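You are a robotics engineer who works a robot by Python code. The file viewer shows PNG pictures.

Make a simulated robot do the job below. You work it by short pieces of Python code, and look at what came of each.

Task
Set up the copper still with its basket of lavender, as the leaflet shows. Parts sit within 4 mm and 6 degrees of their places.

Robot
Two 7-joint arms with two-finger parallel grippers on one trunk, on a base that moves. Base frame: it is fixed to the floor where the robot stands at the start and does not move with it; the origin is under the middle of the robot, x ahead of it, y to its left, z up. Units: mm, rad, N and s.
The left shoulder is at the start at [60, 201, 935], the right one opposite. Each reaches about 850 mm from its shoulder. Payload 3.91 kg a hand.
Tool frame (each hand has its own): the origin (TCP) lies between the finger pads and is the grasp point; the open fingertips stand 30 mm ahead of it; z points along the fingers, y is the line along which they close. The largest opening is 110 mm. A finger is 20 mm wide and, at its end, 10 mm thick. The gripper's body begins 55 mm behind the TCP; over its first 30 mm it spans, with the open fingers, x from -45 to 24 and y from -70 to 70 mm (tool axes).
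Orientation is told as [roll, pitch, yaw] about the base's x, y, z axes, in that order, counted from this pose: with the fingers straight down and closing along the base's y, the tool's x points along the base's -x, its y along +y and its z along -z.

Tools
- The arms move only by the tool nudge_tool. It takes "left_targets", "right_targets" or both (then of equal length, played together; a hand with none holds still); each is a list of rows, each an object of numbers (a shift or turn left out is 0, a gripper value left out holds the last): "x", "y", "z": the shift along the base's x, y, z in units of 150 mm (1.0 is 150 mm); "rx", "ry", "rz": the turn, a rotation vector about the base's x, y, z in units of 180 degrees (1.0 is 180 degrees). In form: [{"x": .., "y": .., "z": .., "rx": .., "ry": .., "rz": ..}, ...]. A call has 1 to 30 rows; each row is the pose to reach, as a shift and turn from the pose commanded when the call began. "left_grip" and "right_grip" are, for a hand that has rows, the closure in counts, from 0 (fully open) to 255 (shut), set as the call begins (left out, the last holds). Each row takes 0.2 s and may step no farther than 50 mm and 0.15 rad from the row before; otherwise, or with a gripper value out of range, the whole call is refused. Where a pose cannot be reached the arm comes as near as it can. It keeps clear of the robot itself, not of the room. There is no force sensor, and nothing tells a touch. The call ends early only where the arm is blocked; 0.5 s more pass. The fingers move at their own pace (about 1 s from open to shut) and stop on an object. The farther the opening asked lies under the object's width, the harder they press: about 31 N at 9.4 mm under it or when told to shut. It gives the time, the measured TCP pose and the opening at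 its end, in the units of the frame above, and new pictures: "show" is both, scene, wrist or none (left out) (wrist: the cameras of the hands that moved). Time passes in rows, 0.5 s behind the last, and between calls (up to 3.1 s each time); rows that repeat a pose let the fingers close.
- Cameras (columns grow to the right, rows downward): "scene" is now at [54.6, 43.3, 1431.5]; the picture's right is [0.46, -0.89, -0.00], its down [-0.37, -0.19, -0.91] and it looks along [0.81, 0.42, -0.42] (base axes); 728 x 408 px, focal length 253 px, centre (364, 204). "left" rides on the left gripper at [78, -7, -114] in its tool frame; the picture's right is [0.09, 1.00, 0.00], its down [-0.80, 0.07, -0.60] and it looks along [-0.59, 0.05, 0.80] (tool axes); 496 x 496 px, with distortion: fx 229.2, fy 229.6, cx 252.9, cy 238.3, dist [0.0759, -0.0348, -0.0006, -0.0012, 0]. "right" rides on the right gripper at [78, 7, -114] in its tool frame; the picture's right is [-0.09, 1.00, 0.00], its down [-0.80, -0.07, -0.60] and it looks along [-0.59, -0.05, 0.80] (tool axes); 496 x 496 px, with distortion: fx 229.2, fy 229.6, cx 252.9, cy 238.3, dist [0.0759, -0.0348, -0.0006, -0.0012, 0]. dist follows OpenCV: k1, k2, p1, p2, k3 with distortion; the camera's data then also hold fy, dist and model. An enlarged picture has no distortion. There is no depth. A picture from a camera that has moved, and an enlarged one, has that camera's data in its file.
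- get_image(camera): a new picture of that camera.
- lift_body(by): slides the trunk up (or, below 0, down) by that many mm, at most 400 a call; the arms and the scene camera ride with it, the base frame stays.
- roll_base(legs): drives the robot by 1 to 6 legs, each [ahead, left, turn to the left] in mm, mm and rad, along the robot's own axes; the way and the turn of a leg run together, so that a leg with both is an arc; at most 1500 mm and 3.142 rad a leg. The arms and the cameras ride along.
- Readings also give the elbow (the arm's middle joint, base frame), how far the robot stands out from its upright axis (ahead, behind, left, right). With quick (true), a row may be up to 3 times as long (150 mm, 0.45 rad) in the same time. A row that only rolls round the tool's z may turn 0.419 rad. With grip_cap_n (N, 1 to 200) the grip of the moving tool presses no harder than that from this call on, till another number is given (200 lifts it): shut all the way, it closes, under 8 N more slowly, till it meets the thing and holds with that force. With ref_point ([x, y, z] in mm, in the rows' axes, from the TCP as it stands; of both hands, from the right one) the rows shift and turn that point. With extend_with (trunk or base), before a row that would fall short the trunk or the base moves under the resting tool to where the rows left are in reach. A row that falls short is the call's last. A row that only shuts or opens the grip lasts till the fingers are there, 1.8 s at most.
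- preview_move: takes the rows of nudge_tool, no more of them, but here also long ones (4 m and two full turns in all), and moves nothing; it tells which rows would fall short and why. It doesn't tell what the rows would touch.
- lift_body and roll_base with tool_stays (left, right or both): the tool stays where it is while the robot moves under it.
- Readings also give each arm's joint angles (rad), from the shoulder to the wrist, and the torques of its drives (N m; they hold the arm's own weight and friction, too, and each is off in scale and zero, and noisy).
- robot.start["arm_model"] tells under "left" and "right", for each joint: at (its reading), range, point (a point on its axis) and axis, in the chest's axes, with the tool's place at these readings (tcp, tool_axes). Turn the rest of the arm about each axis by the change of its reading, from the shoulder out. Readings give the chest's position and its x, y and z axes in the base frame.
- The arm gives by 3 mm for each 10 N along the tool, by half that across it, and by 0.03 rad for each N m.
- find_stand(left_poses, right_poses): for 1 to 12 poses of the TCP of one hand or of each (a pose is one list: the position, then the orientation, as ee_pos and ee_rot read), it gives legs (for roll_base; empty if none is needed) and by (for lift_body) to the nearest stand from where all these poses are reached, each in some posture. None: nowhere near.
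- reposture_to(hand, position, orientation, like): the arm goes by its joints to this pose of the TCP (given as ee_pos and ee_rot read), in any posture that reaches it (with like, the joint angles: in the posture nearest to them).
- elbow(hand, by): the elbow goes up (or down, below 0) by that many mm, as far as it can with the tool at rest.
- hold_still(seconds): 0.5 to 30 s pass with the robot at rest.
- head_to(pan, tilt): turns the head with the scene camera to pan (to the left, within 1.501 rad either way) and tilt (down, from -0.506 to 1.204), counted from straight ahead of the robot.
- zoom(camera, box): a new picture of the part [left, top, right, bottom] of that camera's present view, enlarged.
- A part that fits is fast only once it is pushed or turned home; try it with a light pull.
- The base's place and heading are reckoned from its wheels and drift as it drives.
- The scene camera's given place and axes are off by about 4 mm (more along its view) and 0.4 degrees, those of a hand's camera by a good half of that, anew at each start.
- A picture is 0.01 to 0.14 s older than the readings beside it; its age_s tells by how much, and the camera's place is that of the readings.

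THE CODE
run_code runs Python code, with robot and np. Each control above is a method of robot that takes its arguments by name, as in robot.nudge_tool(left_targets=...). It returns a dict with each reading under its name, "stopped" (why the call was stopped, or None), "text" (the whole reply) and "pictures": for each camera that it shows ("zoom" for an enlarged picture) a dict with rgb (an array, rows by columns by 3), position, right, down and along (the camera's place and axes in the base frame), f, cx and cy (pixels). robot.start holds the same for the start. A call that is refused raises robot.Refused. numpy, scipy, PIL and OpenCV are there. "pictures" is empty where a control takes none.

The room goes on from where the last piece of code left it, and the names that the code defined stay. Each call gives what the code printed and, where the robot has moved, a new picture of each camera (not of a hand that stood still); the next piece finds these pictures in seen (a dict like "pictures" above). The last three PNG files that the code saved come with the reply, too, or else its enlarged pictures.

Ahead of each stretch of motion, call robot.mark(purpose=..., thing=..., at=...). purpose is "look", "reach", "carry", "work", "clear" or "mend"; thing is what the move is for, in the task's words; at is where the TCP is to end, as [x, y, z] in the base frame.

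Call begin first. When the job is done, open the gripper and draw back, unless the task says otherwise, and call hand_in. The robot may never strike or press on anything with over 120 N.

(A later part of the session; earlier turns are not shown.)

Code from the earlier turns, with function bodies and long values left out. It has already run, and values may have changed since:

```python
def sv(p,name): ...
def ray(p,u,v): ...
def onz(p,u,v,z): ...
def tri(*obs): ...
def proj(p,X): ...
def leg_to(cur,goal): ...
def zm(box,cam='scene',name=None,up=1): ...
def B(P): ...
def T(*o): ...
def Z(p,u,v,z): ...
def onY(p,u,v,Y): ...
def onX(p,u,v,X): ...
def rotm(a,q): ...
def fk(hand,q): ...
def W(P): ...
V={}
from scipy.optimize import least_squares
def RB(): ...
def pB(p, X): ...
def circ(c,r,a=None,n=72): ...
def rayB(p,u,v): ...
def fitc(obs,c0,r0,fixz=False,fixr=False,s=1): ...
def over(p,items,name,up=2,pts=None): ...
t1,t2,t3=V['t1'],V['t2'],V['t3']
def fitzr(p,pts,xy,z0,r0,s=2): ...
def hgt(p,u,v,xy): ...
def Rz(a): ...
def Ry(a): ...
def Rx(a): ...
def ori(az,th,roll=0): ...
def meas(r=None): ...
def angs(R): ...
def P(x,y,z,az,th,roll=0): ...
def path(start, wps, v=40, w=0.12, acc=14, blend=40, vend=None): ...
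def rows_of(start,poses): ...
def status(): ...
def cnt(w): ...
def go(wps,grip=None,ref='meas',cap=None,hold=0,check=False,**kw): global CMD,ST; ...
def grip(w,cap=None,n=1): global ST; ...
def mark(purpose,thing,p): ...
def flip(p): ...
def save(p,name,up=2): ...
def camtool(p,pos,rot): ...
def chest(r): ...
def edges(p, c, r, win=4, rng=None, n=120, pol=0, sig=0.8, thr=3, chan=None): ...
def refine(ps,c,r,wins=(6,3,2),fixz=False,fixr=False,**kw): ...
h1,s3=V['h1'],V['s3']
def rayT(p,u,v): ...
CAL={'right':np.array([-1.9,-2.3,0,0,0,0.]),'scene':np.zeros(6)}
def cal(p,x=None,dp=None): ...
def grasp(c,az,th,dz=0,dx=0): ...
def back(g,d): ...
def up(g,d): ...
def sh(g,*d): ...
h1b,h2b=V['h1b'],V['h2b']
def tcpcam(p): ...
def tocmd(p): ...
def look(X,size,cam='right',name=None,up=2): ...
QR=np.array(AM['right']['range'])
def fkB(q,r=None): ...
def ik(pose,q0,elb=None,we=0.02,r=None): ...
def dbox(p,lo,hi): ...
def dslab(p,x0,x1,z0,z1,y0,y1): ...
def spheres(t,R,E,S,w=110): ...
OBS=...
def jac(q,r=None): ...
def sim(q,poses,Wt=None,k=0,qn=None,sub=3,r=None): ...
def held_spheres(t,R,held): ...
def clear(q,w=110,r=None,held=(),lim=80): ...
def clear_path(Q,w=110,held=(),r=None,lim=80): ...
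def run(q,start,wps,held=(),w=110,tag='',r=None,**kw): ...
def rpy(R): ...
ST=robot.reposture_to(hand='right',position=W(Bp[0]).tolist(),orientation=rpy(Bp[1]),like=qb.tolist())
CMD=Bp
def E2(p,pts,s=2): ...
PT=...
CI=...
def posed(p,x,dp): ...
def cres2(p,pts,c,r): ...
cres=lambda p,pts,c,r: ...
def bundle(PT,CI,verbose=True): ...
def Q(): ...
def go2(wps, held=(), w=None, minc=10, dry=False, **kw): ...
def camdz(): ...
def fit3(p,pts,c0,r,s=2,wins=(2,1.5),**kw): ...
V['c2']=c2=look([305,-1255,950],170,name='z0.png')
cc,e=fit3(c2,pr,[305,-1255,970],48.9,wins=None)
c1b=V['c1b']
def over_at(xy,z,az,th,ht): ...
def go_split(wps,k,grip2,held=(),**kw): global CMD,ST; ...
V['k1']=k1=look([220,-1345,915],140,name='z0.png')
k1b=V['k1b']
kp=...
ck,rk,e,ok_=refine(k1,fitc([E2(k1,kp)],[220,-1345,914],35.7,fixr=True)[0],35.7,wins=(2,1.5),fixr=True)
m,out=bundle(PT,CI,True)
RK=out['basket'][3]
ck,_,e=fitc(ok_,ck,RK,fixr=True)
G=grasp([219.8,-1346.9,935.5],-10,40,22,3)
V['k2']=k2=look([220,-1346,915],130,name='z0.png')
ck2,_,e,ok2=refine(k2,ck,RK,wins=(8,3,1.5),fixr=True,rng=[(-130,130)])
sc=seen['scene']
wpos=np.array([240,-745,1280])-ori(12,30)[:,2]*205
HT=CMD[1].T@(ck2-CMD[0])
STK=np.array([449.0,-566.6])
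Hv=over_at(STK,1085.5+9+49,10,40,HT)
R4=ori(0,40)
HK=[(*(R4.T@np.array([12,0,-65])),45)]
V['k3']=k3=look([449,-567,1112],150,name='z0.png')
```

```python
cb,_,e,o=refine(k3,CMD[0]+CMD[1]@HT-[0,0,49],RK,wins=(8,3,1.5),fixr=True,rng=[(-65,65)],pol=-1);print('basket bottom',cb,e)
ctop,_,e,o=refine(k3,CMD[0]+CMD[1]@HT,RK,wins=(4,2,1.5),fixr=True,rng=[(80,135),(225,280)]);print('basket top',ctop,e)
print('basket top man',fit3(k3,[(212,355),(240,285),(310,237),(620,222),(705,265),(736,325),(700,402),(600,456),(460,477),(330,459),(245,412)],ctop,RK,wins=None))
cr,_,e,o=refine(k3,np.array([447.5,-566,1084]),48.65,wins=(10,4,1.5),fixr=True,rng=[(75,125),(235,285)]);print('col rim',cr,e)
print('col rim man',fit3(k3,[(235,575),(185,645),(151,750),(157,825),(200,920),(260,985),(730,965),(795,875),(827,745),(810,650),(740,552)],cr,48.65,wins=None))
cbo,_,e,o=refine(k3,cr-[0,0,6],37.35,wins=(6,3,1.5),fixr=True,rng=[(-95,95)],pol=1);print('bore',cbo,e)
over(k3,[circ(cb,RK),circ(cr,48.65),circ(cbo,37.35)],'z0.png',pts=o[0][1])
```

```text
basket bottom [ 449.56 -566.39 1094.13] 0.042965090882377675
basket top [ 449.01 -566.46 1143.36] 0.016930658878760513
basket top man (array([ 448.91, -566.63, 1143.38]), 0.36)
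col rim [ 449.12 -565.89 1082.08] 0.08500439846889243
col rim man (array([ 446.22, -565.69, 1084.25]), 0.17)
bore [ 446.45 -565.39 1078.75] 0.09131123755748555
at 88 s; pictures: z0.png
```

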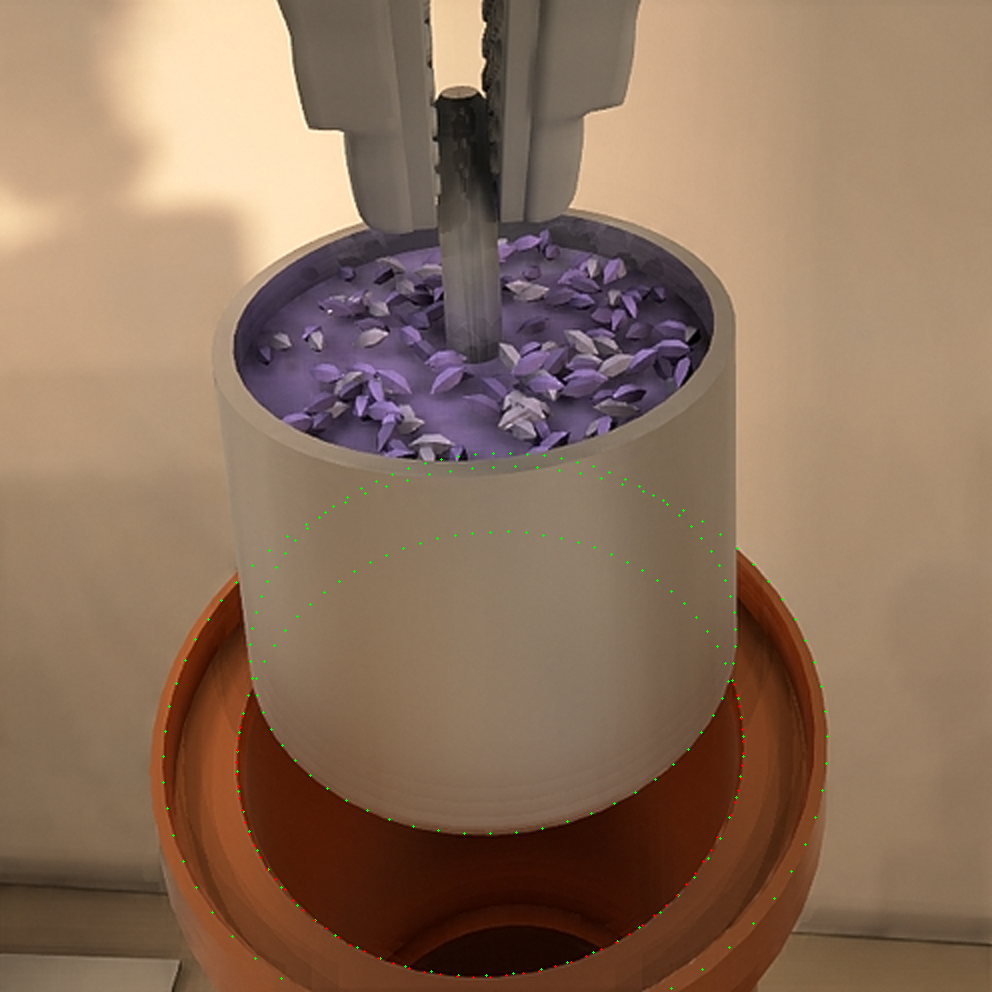

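```python
go2([sh(CMD,-3.0,0.9,-6),sh(CMD,-3.0,0.9,-11)],v=7,acc=7,blend=2)
V['k4']=k4=look([449,-567,1100],140,name='z0.png');camdz()
cb4,_,e,o=refine(k4,cb+[-3,.9,-11],RK,wins=(6,3,1.5),fixr=True,rng=[(-65,65)],pol=-1);print('basket bottom',cb4,e)
cbo4,_,e,o=refine(k4,cbo,37.35,wins=(5,3,1.5),fixr=True,rng=[(-65,65)],pol=1);print('bore',cbo4,e)
cr4,_,e,o=refine(k4,cbo4+[0,0,5.6],48.65,wins=(5,3,1.5),fixr=True,rng=[(75,125),(235,285)],pol=1);print('rim',cr4,e)
```

```text
plan 3 q [-0.26  0.81 -0.58  0.93 -0.31  0.82  0.61] lim 3 0.87 dq 0.02 {'shelf': (18, 21, 0)}
t 89.4 tcp [ 434.36 -568.88 1174.  ] az,tilt,roll [9.97, 40.11, 0.0] err [ 0.55 -0.96 -0.6 ] w 6.9 elbow [  48.16 -769.   1374.8 ] q [-0.257, 0.808, -0.586, 0.934, -0.314, 0.815, 0.609] chest z 1134.3 stopped None
cam-cmd [ 1.96 -0.07  2.53] meas-cmd [ 0.55 -0.96 -0.6 ] fk-cmd [ 0.02 -0.96  0.35] tq [-7.56, -15.16, -0.39, -5.4, -0.28, -1.17, 0.04]
basket bottom [ 446.48 -565.5  1083.27] 0.04545073769250184
bore [ 447.99 -565.43 1079.08] 0.10000660806551409
rim [ 450.44 -566.04 1083.07] 0.03611219076924131
at 89 s; pictures: scene, right, z0.png
```

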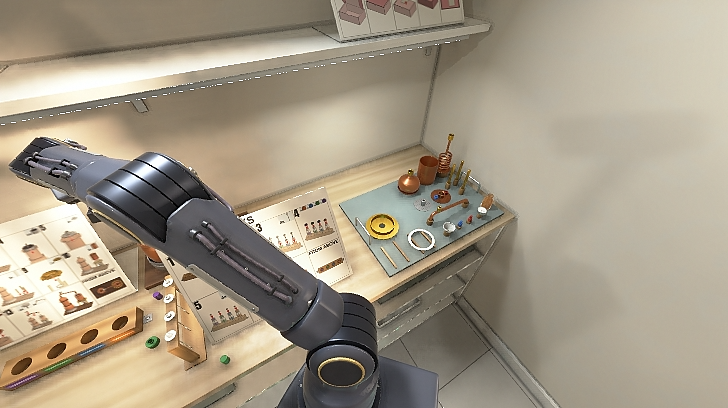

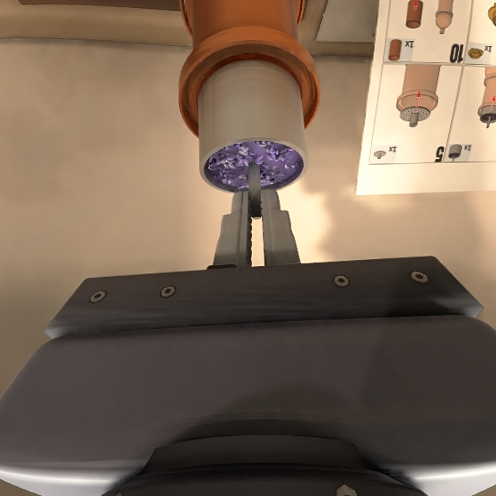

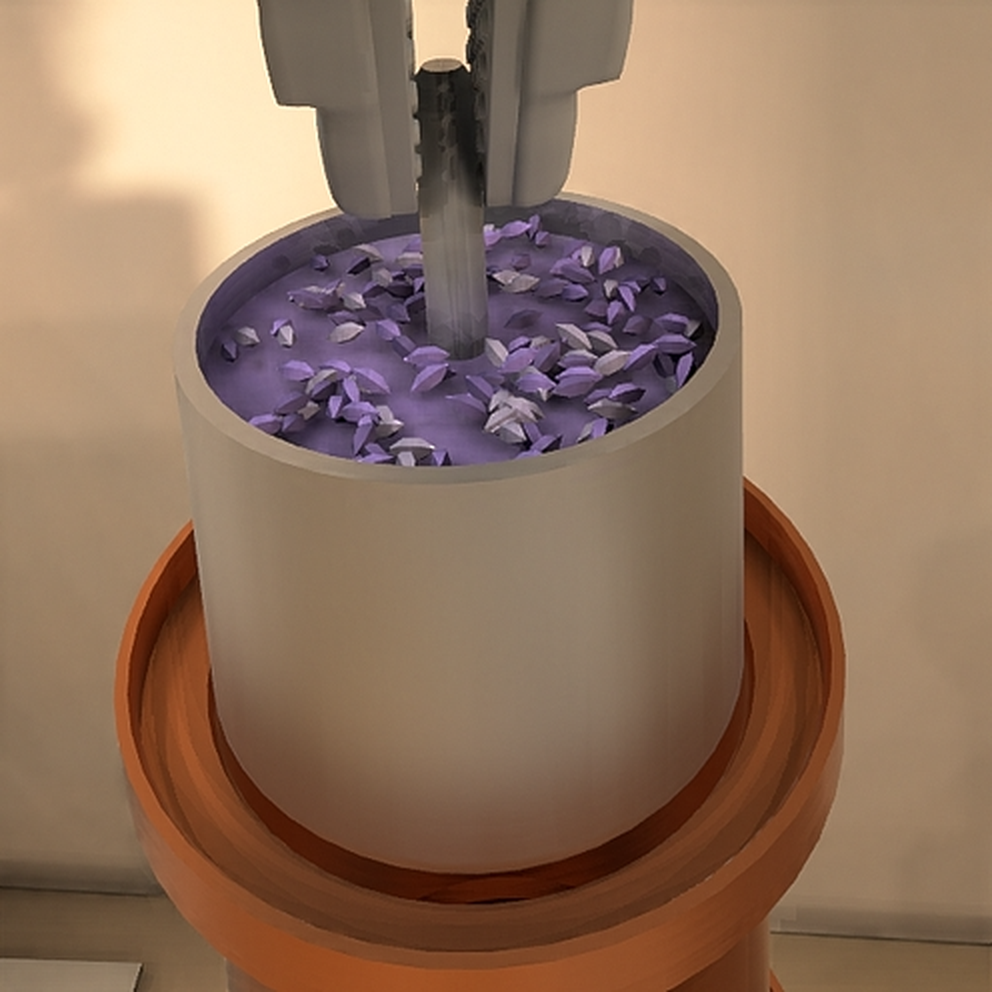

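```python
go2([sh(CMD,1.1,0.1,-3),sh(CMD,1.1,0.1,-40)],v=12,acc=6,blend=2,vend=12)
V['k5']=k5=look([449,-567,1085],140,name='z0.png');camdz()
ct5,_,e,o=refine(k5,CMD[0]+CMD[1]@HT,RK,wins=(6,3,1.5),fixr=True,rng=[(-135,135)]);print('basket top',ct5,e,CMD[1].T@(ct5-CMD[0]),HT)
```

```text
plan 5 q [-0.25  0.84 -0.6   1.   -0.32  0.72  0.65] lim 3 0.89 dq 0.03 {'shelf': (25, 21, 0)}
t 90.7 tcp [ 435.17 -568.3  1135.4 ] az,tilt,roll [9.92, 40.28, -0.13] err [ 0.26 -0.48  0.8 ] w 6.8 elbow [  52.57 -761.91 1369.5 ] q [-0.255, 0.843, -0.604, 1.012, -0.325, 0.707, 0.654] chest z 1134.3 stopped None
cam-cmd [1.02 0.71 2.37] meas-cmd [ 0.26 -0.48  0.8 ] fk-cmd [-0.09 -0.04  0.63] tq [-8.98, -15.22, 0.12, -5.34, -0.05, -0.74, 0.13]
basket top [ 446.99 -565.62 1092.48] 0.06254393845605047 [17.67  0.07 40.15] [17.57  0.07 40.21]
at 91 s; pictures: scene, right, z0.png
```

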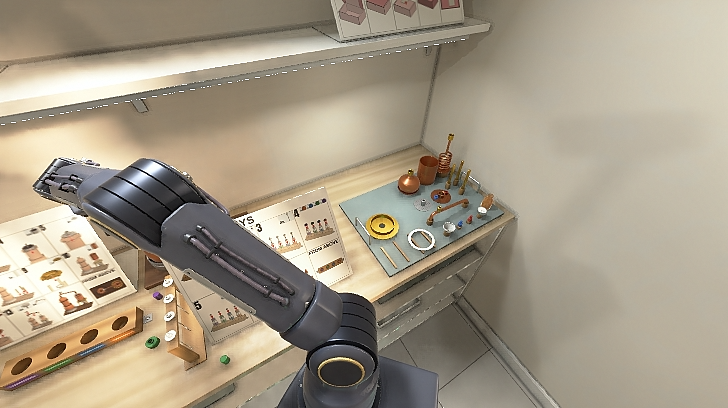

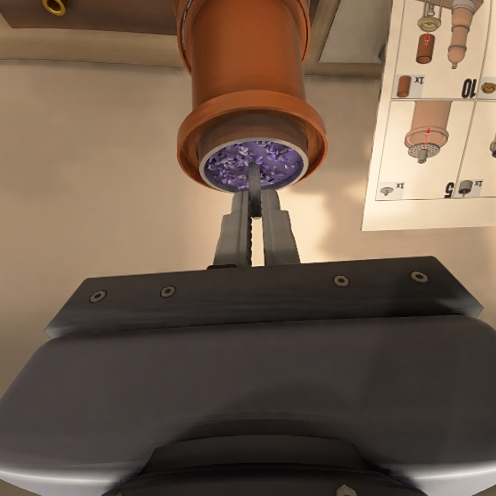

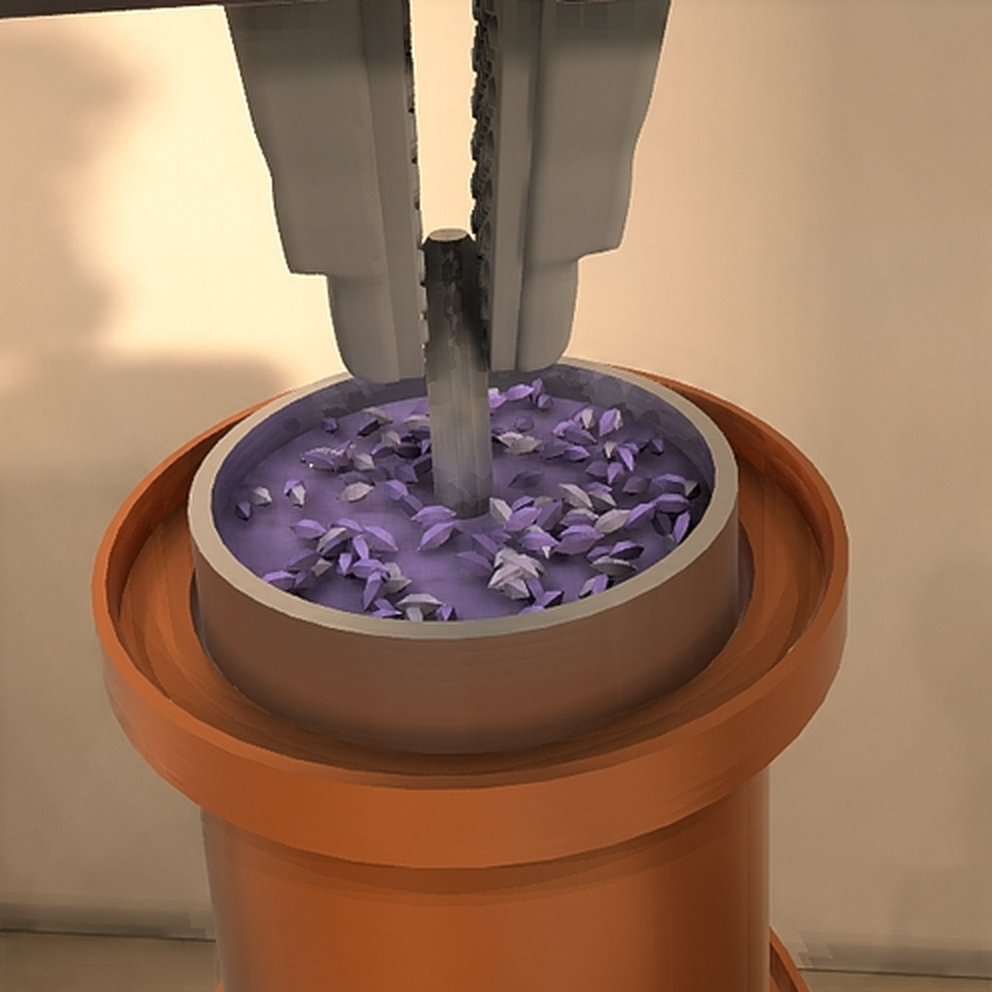

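```python
cr5,e=fit3(k5,[(250,407),(140,480),(91,590),(115,675),(200,745),(320,781),(440,790),(580,778),(720,728),(820,640),(849,545),(815,460),(700,390)],[448,-566,1084],48.65,wins=None);print(cr5,e)
go2([sh(CMD,0.3,-0.3,-56.5)],v=14,acc=8,vend=4)
V['k6']=k6=look([449,-567,1080],140,name='z0.png');camdz()
```

```text
[ 446.6  -566.14 1085.87] 0.21
plan 7 q [-0.23  0.91 -0.62  1.08 -0.33  0.58  0.7 ] lim 3 0.98 dq 0.03 {'onion': (32, 45, 3)}
t 92.6 tcp [ 436.07 -567.5  1084.4 ] az,tilt,roll [9.99, 40.28, -0.04] err [0.86 0.62 6.3 ] w 6.8 elbow [  59.33 -747.66 1355.3 ] q [-0.236, 0.902, -0.618, 1.08, -0.326, 0.585, 0.702] chest z 1135.4 stopped None
cam-cmd [ 0.77 -0.67  7.26] meas-cmd [0.86 0.62 6.3 ] fk-cmd [ 0.22 -0.96  7.49] tq [-5.8, -10.43, 0.72, -2.16, 0.44, 0.44, 0.08]
at 93 s; pictures: scene, right, z0.png
```

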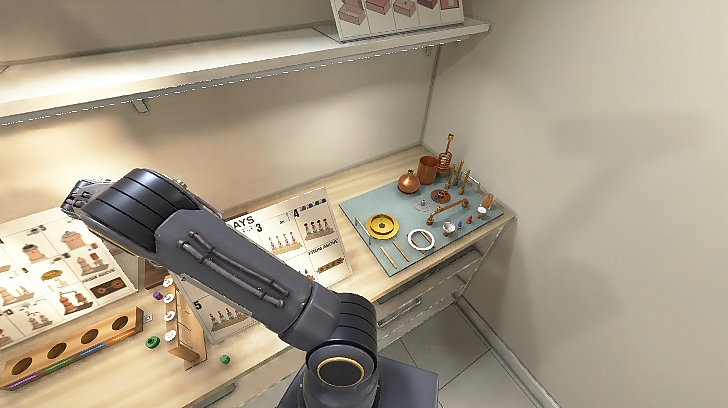

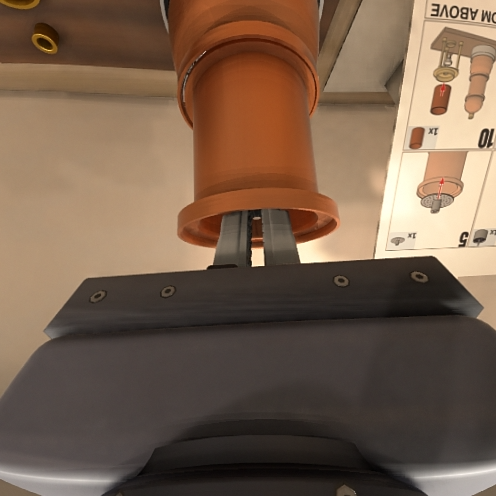

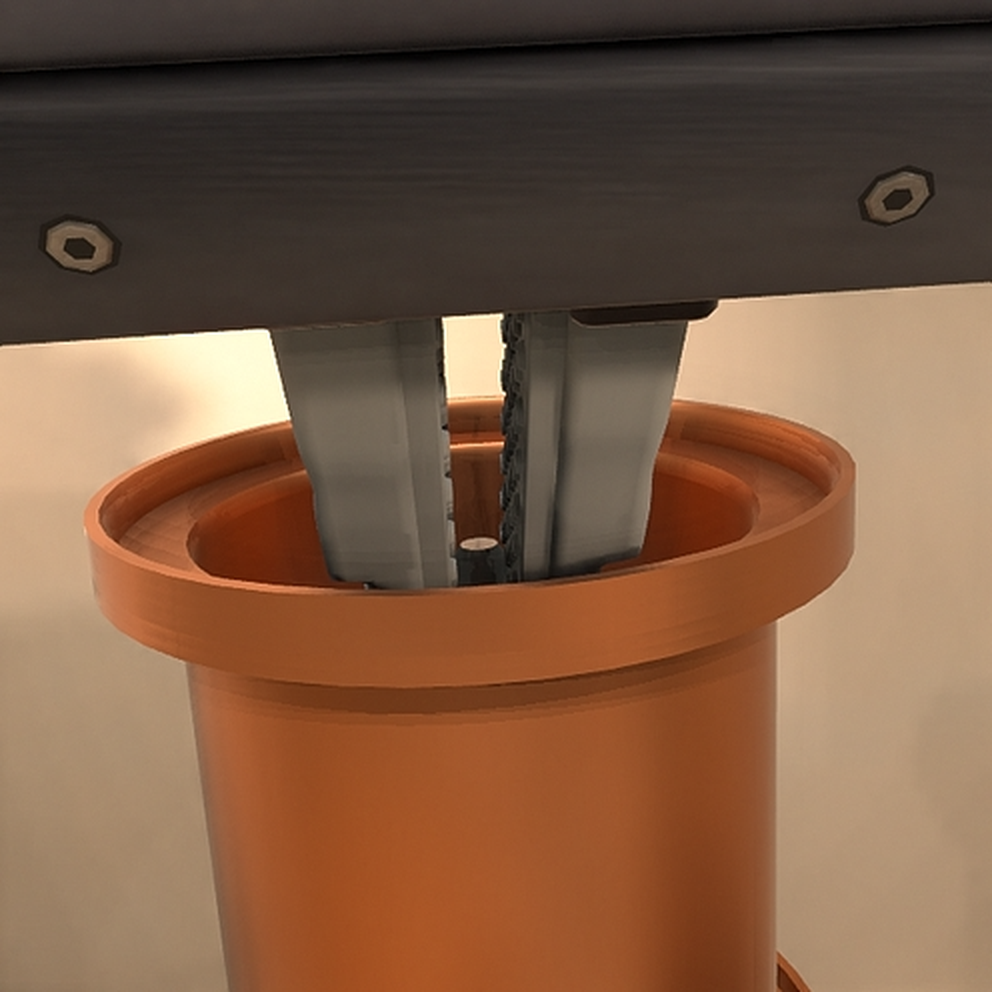

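```python
tocmd(c2)
S=least_squares(lambda z:cres(c2,np.array([(425,810),(480,745),(560,706),(640,707)])/2,[cc[0],cc[1],z[0]],37.3),[880]);print('ledge below rim',cc[2]-S.x)
cr6,e=fit3(k6,[(83,525),(130,468),(250,422),(700,402),(810,428),(855,470),(800,530),(660,572),(470,590),(280,588),(140,565)],[447,-566,1079],48.65,wins=None);print('rim',cr6,e,'stem top',hgt(k6,478/2,544/2,cr6))
go2([sh(CMD,0,0,5)],v=6,acc=6)
mark('clear','basket of lavender',up(CMD,50))
grip(16)
V['k7']=k7=look([449,-567,1080],140,name='z0.png');camdz()
```

```text
ledge below rim [93.32]
rim [ 447.36 -565.45 1079.16] 0.29 stem top [ 447.41 -565.8  1067.69]
plan 2 q [-0.23  0.91 -0.61  1.07 -0.32  0.59  0.7 ] lim 3 1.04 dq 0.01 {'onion': (32, 45, 0)}
t 93.1 tcp [ 436.21 -567.51 1084.5 ] az,tilt,roll [9.99, 40.16, -0.04] err [1.   0.61 1.4 ] w 6.9 elbow [  58.73 -749.25 1353.3 ] q [-0.237, 0.901, -0.618, 1.082, -0.326, 0.586, 0.7] chest z 1136.0 stopped None
t 94.0 tcp [ 435.68 -568.12 1083.8 ] az,tilt,roll [9.93, 40.05, -0.04] err [0.47 0.   0.7 ] w 15.9 elbow [  58.46 -747.89 1353.8 ] q [-0.236, 0.901, -0.618, 1.084, -0.326, 0.586, 0.7] chest z 1136.1 stopped None
cam-cmd [-0.04 -0.37  2.24] meas-cmd [0.47 0.   0.7 ] fk-cmd [ 1.39 -2.76  1.42] tq [-8.15, -16.26, -0.64, -4.42, -0.18, -0.82, 0.03]
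at 94 s; pictures: scene, right, z0.png
```

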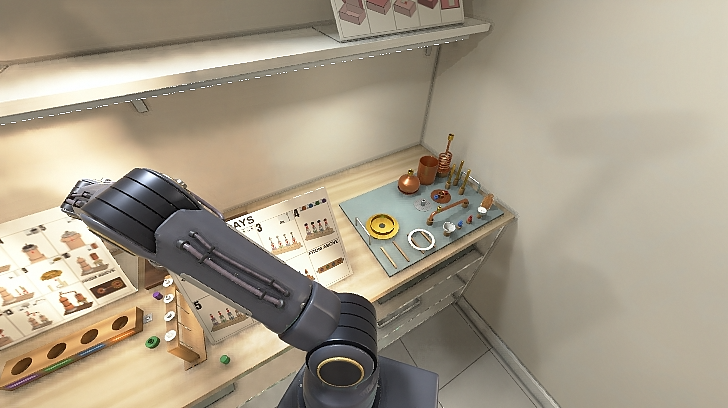

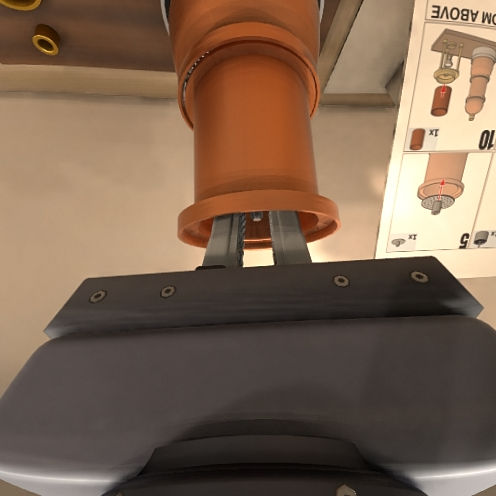

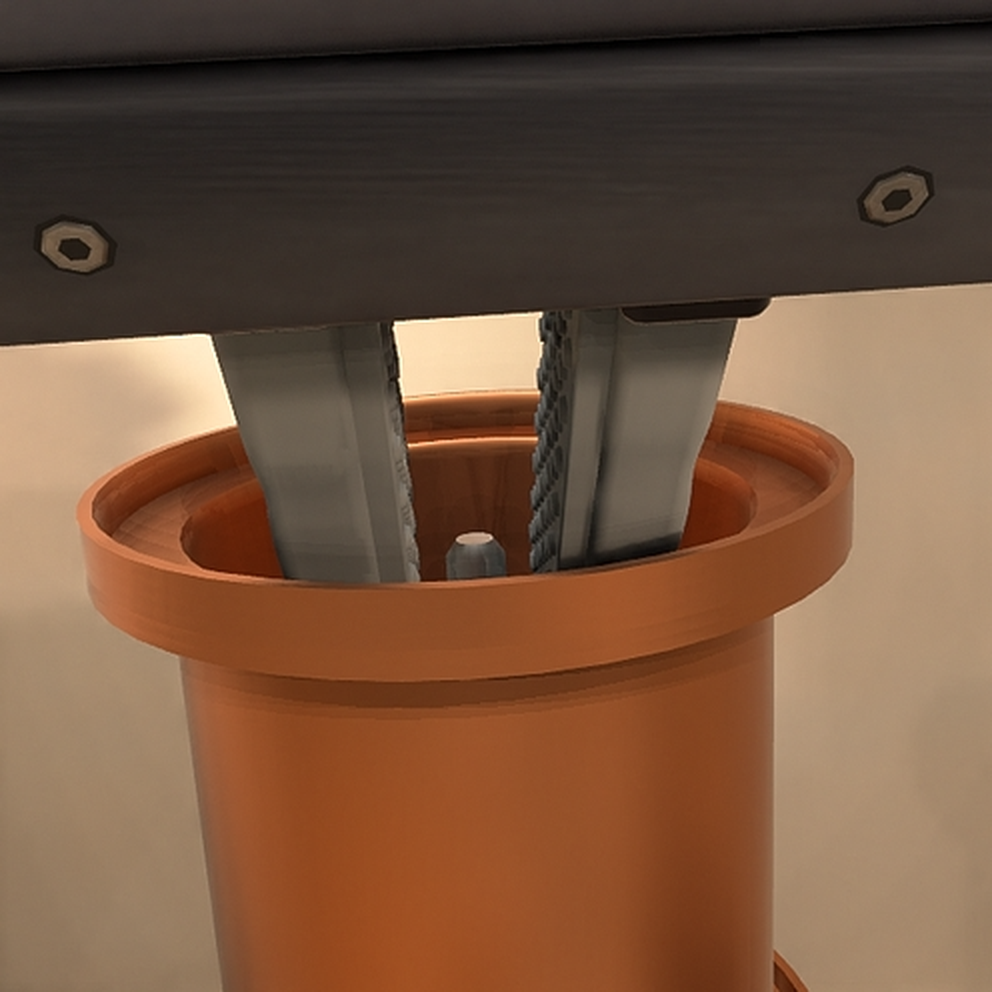

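```python
# calibrate the scene camera (this head pose) on points known from the hand camera
tt=lambda p,u,v:(p,u/2,v/2)
SP=[(out['stem'],t1,938,465),(out['sievehub'],t1,1132,484),(out['blueS'],t1,1281,432),(out['leg1'],t3,723,280),(out['tray'],s3,263,479),([335.8,-1209.3,950.8],s3,556,318)]
for X,p,u,v in SP[:5]:
    o,d=rayB(p,u/2,v/2);e=(np.array(X)-o);print(np.array(X),'ray misses by',-(e-d*(d@e)))
SOFF=np.mean([ (lambda o,d:(np.array(X)-o)-d*(d@(np.array(X)-o)))(*rayB(p,u/2,v/2)) for X,p,u,v in SP[:4]],axis=0);print(SOFF)
def scn(p):
    q=dict(p);q['position']=np.array(p['position'])+RB().T@SOFF;return q
T1,T2,T3=scn(t1),scn(t2),scn(t3)
cal(k1b);print('thermo socket',T((T1,1321/2,565/2),(k1b,890/2,714/2)));tocmd(k1b)
for k,b,t in [('coil',(637,345),(701,70)),('leg1',(675,443),(723,280)),('leg2',(728,419),(782,256)),('leg3',(771,482),(829,320)),('lid',(627,512),(632,484)),('pA',(547,697),(553,672)),('pB',(797,573),(805,528)),('funnel',(668,775),(686,722)),('blue',(755,727),(771,683)),('red',(824,690),(842,646)),('thermo',(897,651),(918,603)),('bottle',(942,577),(981,497)),('can',(524,388),(543,256)),('dome',(396,445),(414,327))]:
    c=Z(T3,b[0]/2,b[1]/2,863);print(k,c,hgt(T3,t[0]/2,t[1]/2,c))
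print('wall',Z(T3,487/2,133/2,857),Z(T3,1155/2,650/2,857))
```

```text
[  220.3  -1345.32   945.  ] ray misses by [ 1.52 -2.35  2.83]
[  223.53 -1434.73   889.75] ray misses by [ 0.81 -2.76  2.75]
[  220.58 -1497.46   883.24] ray misses by [ 1.57 -3.57  4.2 ]
[  251.81 -1590.13   987.23] ray misses by [ 0.18 -3.29  4.02]
[  397.16 -1145.4    864.33] ray misses by [ 1.28 -1.61  1.75]
[-1.02  2.99 -3.45]
thermo socket (array([  135.8 , -1425.52,   934.84]), [0.3, 0.3])
coil [  334.47 -1639.7    863.  ] [  340.41 -1634.94  1060.01]
leg1 [  251.63 -1595.06   863.  ] [  253.4  -1593.78   984.95]
leg2 [  251.82 -1638.84   863.  ] [  252.75 -1638.2    985.53]
leg3 [  197.16 -1620.39   863.  ] [  198.64 -1619.45   983.95]
lid [  220.59 -1528.65   863.  ] [  222.11 -1527.51   884.83]
pA [  135.12 -1395.79   863.  ] [  135.62 -1395.4    883.07]
pB [  134.95 -1578.22   863.  ] [  139.38 -1575.63   896.37]
funnel [   64.18 -1415.34   863.  ] [   65.09 -1414.78   905.19]
blue [   64.98 -1476.6    863.  ] [   66.09 -1475.98   897.75]
red [   65.11 -1526.75   863.  ] [   66.02 -1526.28   897.74]
thermo [   65.17 -1581.81   863.  ] [   66.27 -1581.29   900.62]
bottle [   91.72 -1646.88   863.  ] [   92.14 -1646.68   925.33]
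can [  337.66 -1548.85   863.  ] [  342.5  -1544.43   962.89]
dome [  335.03 -1446.88   863.  ] [  335.84 -1446.02   953.53]
wall [  584.84 -1720.65   857.  ] [   -2.31 -1710.71   857.  ]
at 94 s; pictures: none, as the robot has not moved
```

```python
def cylobs(x,y,r,z1,z0=850): return lambda p:np.hypot(np.maximum(0,np.hypot(p[:,0]-x,p[:,1]-y)-r),np.maximum(0,np.maximum(p[:,2]-z1,z0-p[:,2])))
OBS['pipe']=lambda p:np.minimum(cylobs(136,-1425.5,8,936)(p),dbox(p,[128,-1585,850],[143,-1388,920]))
OBS['dome']=lambda p:np.minimum(cylobs(331,-1443,10,956)(p),cylobs(331,-1443,44,925)(p))
OBS['can']=cylobs(341,-1545,40,964)
OBS['stackL']=cylobs(449,-566.5,50,1087)
OBS['wallR']=lambda p:p[:,1]+1708
for az in(-70,-80,-90):
    G=grasp([223.6,-1435,883],az,30,22,3)
    wps=[sh(CMD,-4,0,50),P(440,-700,1135,5,36),P(455,-920,1110,-20,32),P(420,-1170,1080,-45,30),P(260,-1330,1000,az+5,30),back(G,45)]
    q1=run(Q(),CMD,wps,tag=str(az),blend=[20,50,60,70,50],v=48,w=30)
    q2=run(q1,wps[-1],[G],w=30)
    q3=run(q2,G,[up(G,110),P(420,-1180,1080,-45,30),P(455,-920,1110,-20,30),P(440,-720,1135,0,30),P(441,-568,1134,10,30)],w=16,blend=60,v=44)
```

```text
-70 25 q [ 1.4   0.63 -0.44  1.39  0.32  0.33  0.13] E [   86. -1094.  1326.] err 0.0 lim 0 0.85 dq 0.15 {'onion': (31, 45, 0), 'stackL': (-13, 47, 0), 'shelf': (39, 21, 5), 'dome': (43, 51, 23), 'pipe': (38, 48, 24)}
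 4 q [ 1.46  0.75 -0.4   1.28  0.35  0.32  0.12] E [   96. -1117.  1289.] err 0.0 lim 0 0.79 dq 0.05 {'pipe': (11, 27, 3), 'dome': (31, 51, 3)}
 27 q [-0.1   0.9  -0.41  0.75 -0.29  1.01  0.54] E [  89. -768. 1342.] err 0.0 lim 3 0.71 dq 0.11 {'pipe': (17, 27, 0), 'dome': (37, 51, 0), 'shelf': (20, 21, 22), 'stackL': (17, 51, 23)}
-80 24 q [ 1.26  0.68 -0.61  1.35  0.28  0.4   0.42] E [  110. -1075.  1313.] err 0.0 lim 0 0.99 dq 0.14 {'onion': (31, 45, 0), 'stackL': (-13, 47, 0), 'shelf': (39, 21, 5), 'dome': (38, 51, 22), 'pipe': (43, 47, 23)}
 4 q [ 1.35  0.8  -0.56  1.23  0.31  0.39  0.4 ] E [  118. -1099.  1277.] err 0.0 lim 0 0.9 dq 0.04 {'pipe': (21, 27, 3), 'dome': (30, 51, 3)}
 27 q [-0.11  0.91 -0.43  0.75 -0.27  1.01  0.53] E [  87. -766. 1342.] err 0.0 lim 3 0.71 dq 0.11 {'pipe': (25, 27, 0), 'dome': (37, 51, 0), 'shelf': (20, 21, 22), 'stackL': (17, 51, 23)}
-90 25 q [ 1.18  0.75 -0.74  1.28  0.26  0.51  0.66] E [  130. -1061.  1296.] err 0.0 lim 3 1.02 dq 0.13 {'onion': (31, 45, 0), 'stackL': (-13, 47, 0), 'shelf': (39, 21, 5), 'dome': (34, 51, 23)}
 4 q [ 1.27  0.86 -0.69  1.17  0.29  0.49  0.65] E [  135. -1085.  1261.] err 0.0 lim 0 0.98 dq 0.04 {'dome': (30, 51, 2), 'pipe': (28, 27, 3)}
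 27 q [-0.11  0.91 -0.45  0.75 -0.25  1.01  0.53] E [  86. -765. 1342.] err 0.0 lim 3 0.71 dq 0.11 {'pipe': (34, 27, 0), 'dome': (35, 43, 0), 'shelf': (20, 21, 22), 'stackL': (17, 51, 23)}
at 94 s; pictures: none, as the robot has not moved
```

```python
def go2(wps,held=(),w=None,minc=10,dry=False,ign=(),**kw):
    pk={k:kw[k] for k in('v','acc','blend','vend') if k in kw}
    pp=path(CMD,wps,**pk);Qs=sim(Q(),pp);ww=w or max(ST['right_grip_width'],kw.get('grip') or 0)
    cl={}
    for i,q in enumerate(Qs):
        near=min(np.linalg.norm((pp[i][0]-CMD[0])[:2]),np.linalg.norm((pp[i][0]-pp[-1][0])[:2]))<14
        for k,v in clear(q,ww,None,held,40)[0].items():
            if near and k in ign:continue
            if k not in cl or v[0]<cl[k][0]:cl[k]=(v[0],v[1],i)
    lim=np.minimum(Qs-QR[:,0],QR[:,1]-Qs).min(0)
    print('plan',len(pp),'q',Qs[-1].round(2),'lim',lim.argmin(),lim.min().round(2),'dq',np.abs(np.diff(np.vstack([Q(),Qs]),axis=0)).max().round(2),cl)
    if dry: return
    assert all(v[0]>=minc for v in cl.values()),'too close'
    assert lim.min()>0.02,'joint limit'
    assert go(wps,ref='cmd',**kw)
go2([sh(CMD,-5,0,52)],v=25,ign=('stackL',))
V['k8']=k8=look([449,-567,1070],130,name='z2.png')
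G=grasp([223.6,-1435,883],-80,30,22,3)
mark('reach','sieve disc',G)
go2([P(440,-700,1135,5,36),P(455,-920,1110,-20,32),P(420,-1170,1080,-45,30),P(260,-1330,1000,-75,30),back(G,45)],grip=36,blend=[50,60,70,50],v=48,ign=('stackL',))
V['v1']=v1=look([223.6,-1435,878],130,name='z0.png');camdz()
V['v1b']=look([210,-1560,900],300,name='z1.png')
```

```text
plan 4 q [-0.27  0.84 -0.61  1.03 -0.32  0.71  0.66] lim 3 1.0 dq 0.04 {'onion': (31, 45, 0)}
t 95.1 tcp [ 429.84 -568.61 1135.3 ] az,tilt,roll [9.93, 40.05, -0.04] err [-0.37 -0.49  0.2 ] w 15.9 elbow [  46.63 -762.89 1371.5 ] q [-0.267, 0.833, -0.609, 1.035, -0.326, 0.703, 0.661] chest z 1136.1 stopped None
plan 24 q [ 1.26  0.68 -0.61  1.35  0.28  0.4   0.42] lim 0 0.99 dq 0.13 {'onion': (36, 45, 15), 'stackL': (19, 51, 2), 'shelf': (39, 21, 4), 'dome': (36, 51, 22), 'pipe': (40, 47, 23)}
t 100.8 tcp [  218.79 -1405.87   942.9 ] az,tilt,roll [-79.87, 30.31, -0.1] err [ 0.56 -1.3   0.38] w 35.9 elbow [  109.54 -1076.43  1313.2 ] q [1.264, 0.688, -0.614, 1.342, 0.278, 0.4, 0.415] chest z 1136.7 stopped None
cam-cmd [ 0.66 -0.67 -1.34] meas-cmd [ 0.56 -1.3   0.38] fk-cmd [-0.58 -1.71 -0.65] tq [-0.38, -17.18, -2.31, -3.41, -0.08, -0.84, 0.09]
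at 101 s; pictures: scene, right, z2.png, z0.png, z1.png
```

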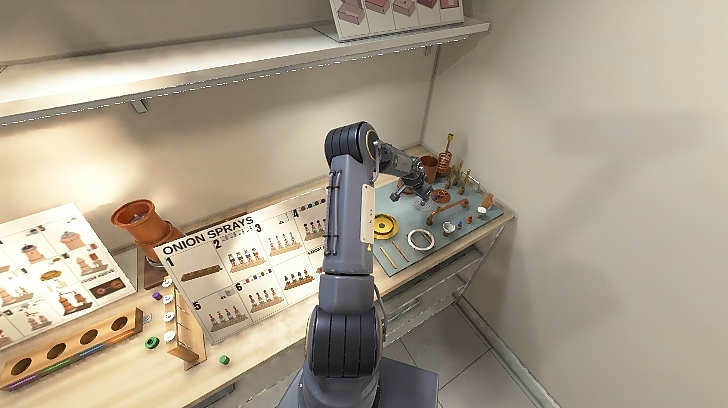

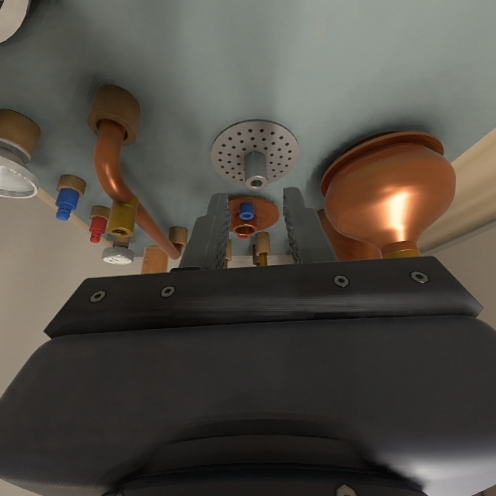

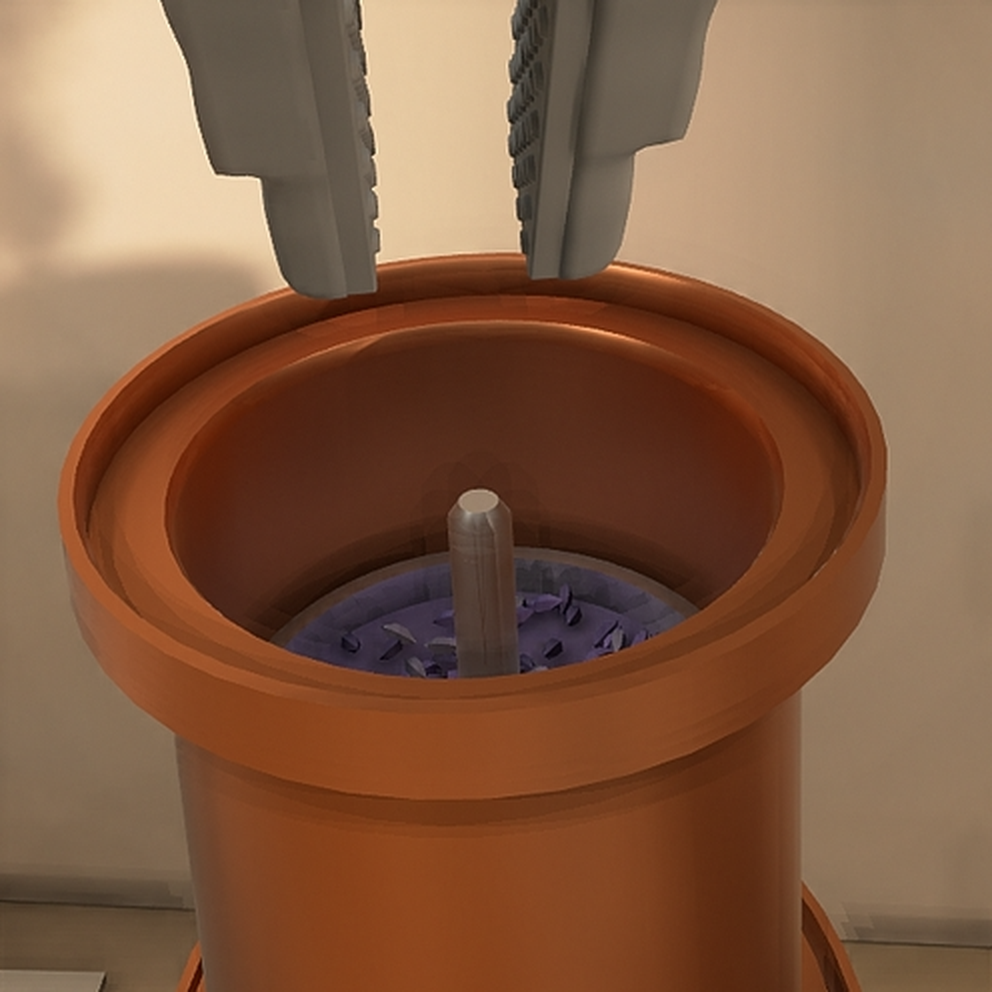

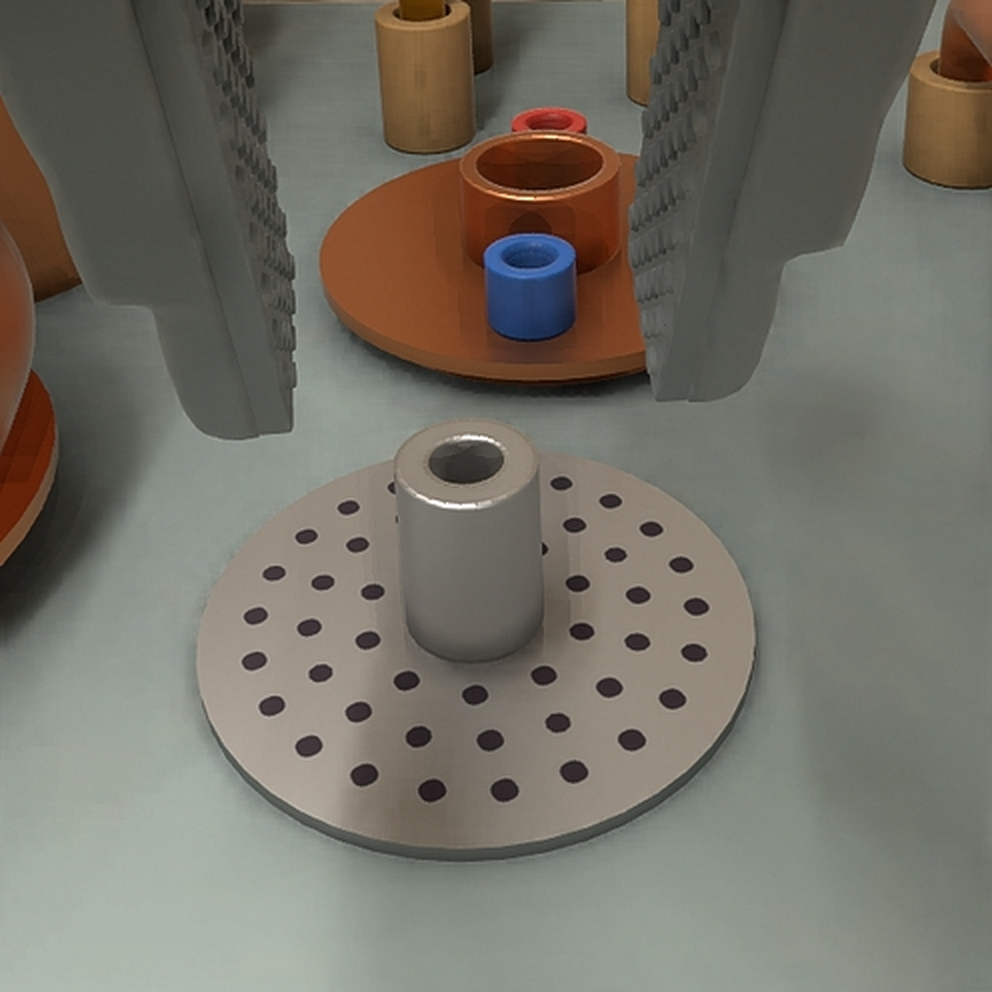

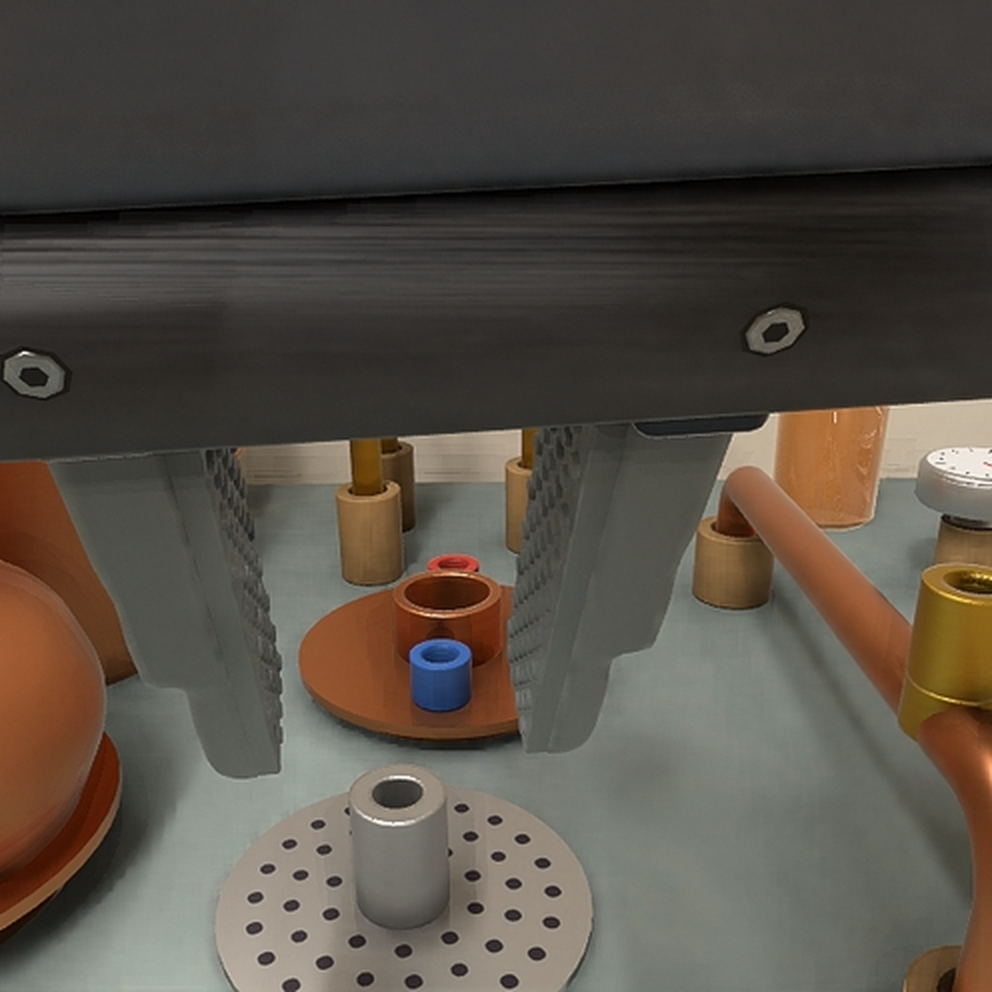

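```python
vp=[(196,660),(225,555),(300,488),(380,461),(570,453),(660,487),(730,555),(756,630),(720,730),(610,815),(470,848),(340,826),(240,755)]
cv_,_,e,ov=refine(v1,fitc([E2(v1,vp)],[223,-1435,865],35.76,fixr=True)[0],35.76,wins=(2,1.5),fixr=True,rng=[(-140,140)],pol=-1,chan=[1,-.6,0]);print(cv_,e,fit3(v1,vp,cv_,35.76,wins=None))
CI['sieve'][1].append(E2(v1,vp));PT['sievehub'][1].append((v1,466/2,461/2));PT['blueS'][1].append((v1,530/2,254/2))
m,out=bundle(PT,CI,False);CAL['right']=m.copy();tocmd(v1);tocmd(k8)
RV=out['sieve'][3];RK=out['basket'][3];RC=out['pot'][3]
cv_,e=fit3(v1,vp,cv_,RV,wins=None);hub=hgt(v1,233,230.5,cv_);print(cv_,hub)
print('hub r',fitzr(v1,[(394,468),(420,432),(467,419),(520,432),(541,460),(510,498),(465,508),(415,497)],cv_,hub[2],8),fitzr(v1,[(428,462),(466,436),(505,460),(466,485)],cv_,hub[2],4))
cr8,e=fit3(k8,[(57,510),(110,385),(280,290),(510,252),(730,290),(850,365),(887,455),(830,580),(660,675),(450,711),(250,680),(110,605)],[448,-566,1085],RC,wins=None);print('col rim',cr8,e,'stem',hgt(k8,479/2,501/2,cr8))
G=grasp([cv_[0],cv_[1],hub[2]-7],-80,30,22,3)
go2([G],v=20)
grip(0,cap=20)
V['v2']=v2=look([223.6,-1435,878],120,name='z0.png');camdz()
```

```text
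[  224.11 -1433.31   865.7 ] 0.033803182855959096 (array([  224.09, -1433.08,   866.31]), 0.33)
mount [-3.32 -2.1   3.87  1.7  -3.53  0.19 56.  ] +- [0.51 0.39 0.86 1.66 1.61 1.8 ] rms 0.96
sL [ 426.44 -703.41  884.2 ] [1.8  0.77 3.09]
sR [ 428.12 -790.32  881.92] [2.11 0.8  3.48]
sB [ 495.4  -745.58  892.41] [2.61 0.74 3.49]
bBR [ 536.01 -815.41  870.23] [5.01 2.03 6.05]
tray [  397.73 -1145.67   863.89] [3.54 0.89 3.8 ]
stem [  220.89 -1345.38   944.67] [0.78 0.72 0.84]
sievehub [  224.15 -1434.76   889.2 ] [0.78 1.02 1.02]
blueS [  221.09 -1497.34   883.03] [0.8  1.29 1.06]
leg1 [  252.35 -1589.99   986.91] [0.96 1.8  0.9 ]
pot [  336.3  -1209.5    950.4     48.65] [1.16 0.76 0.98 0.28]
heater [ 451.57 -565.93  913.72   61.17] [1.32 0.82 1.61 0.34]
ring [ 451.07 -746.2   879.99   23.27] [1.73 0.7  2.6  0.17]
col [  339.84 -1329.13   970.87    48.6 ] [1.08 1.05 0.89 0.28]
basket [  221.1  -1345.24   912.76    35.67] [0.76 0.67 0.81 0.16]
sieve [  224.21 -1434.88   864.88    35.75] [0.76 0.93 1.02 0.18]
[  224.16 -1433.62   866.01] [  224.06 -1433.63   889.34]
hub r (array([889.22,   8.98]), np.float64(0.3565209967961363)) (array([889.48,   4.8 ]), np.float64(0.21649116581855157))
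col rim [ 449.09 -566.14 1085.42] 0.18 stem [ 449.14 -566.52 1073.39]
plan 4 q [ 1.34  0.8  -0.56  1.23  0.31  0.39  0.41] lim 0 0.91 dq 0.04 {'pipe': (22, 27, 3), 'dome': (27, 51, 3)}
t 102.0 tcp [  221.76 -1424.33   902.1 ] az,tilt,roll [-79.87, 30.31, -0.1] err [-0.93  1.01 -0.79] w 35.9 elbow [  111.89 -1099.18  1275.9 ] q [1.339, 0.798, -0.564, 1.244, 0.309, 0.38, 0.401] chest z 1136.7 stopped None
t 103.4 tcp [  222.21 -1424.08   902.2 ] az,tilt,roll [-79.87, 30.14, -0.2] err [-0.49  1.27 -0.69] w 17.3 elbow [  111.89 -1099.18  1275.9 ] q [1.34, 0.798, -0.562, 1.239, 0.309, 0.387, 0.401] chest z 1136.6 stopped None
cam-cmd [-1.12  0.56  0.55] meas-cmd [-0.49  1.27 -0.69] fk-cmd [-0.9   0.22  0.48] tq [-0.21, -17.74, -2.75, -3.4, -0.06, -0.85, 0.09]
at 103 s; pictures: scene, right, z0.png
```

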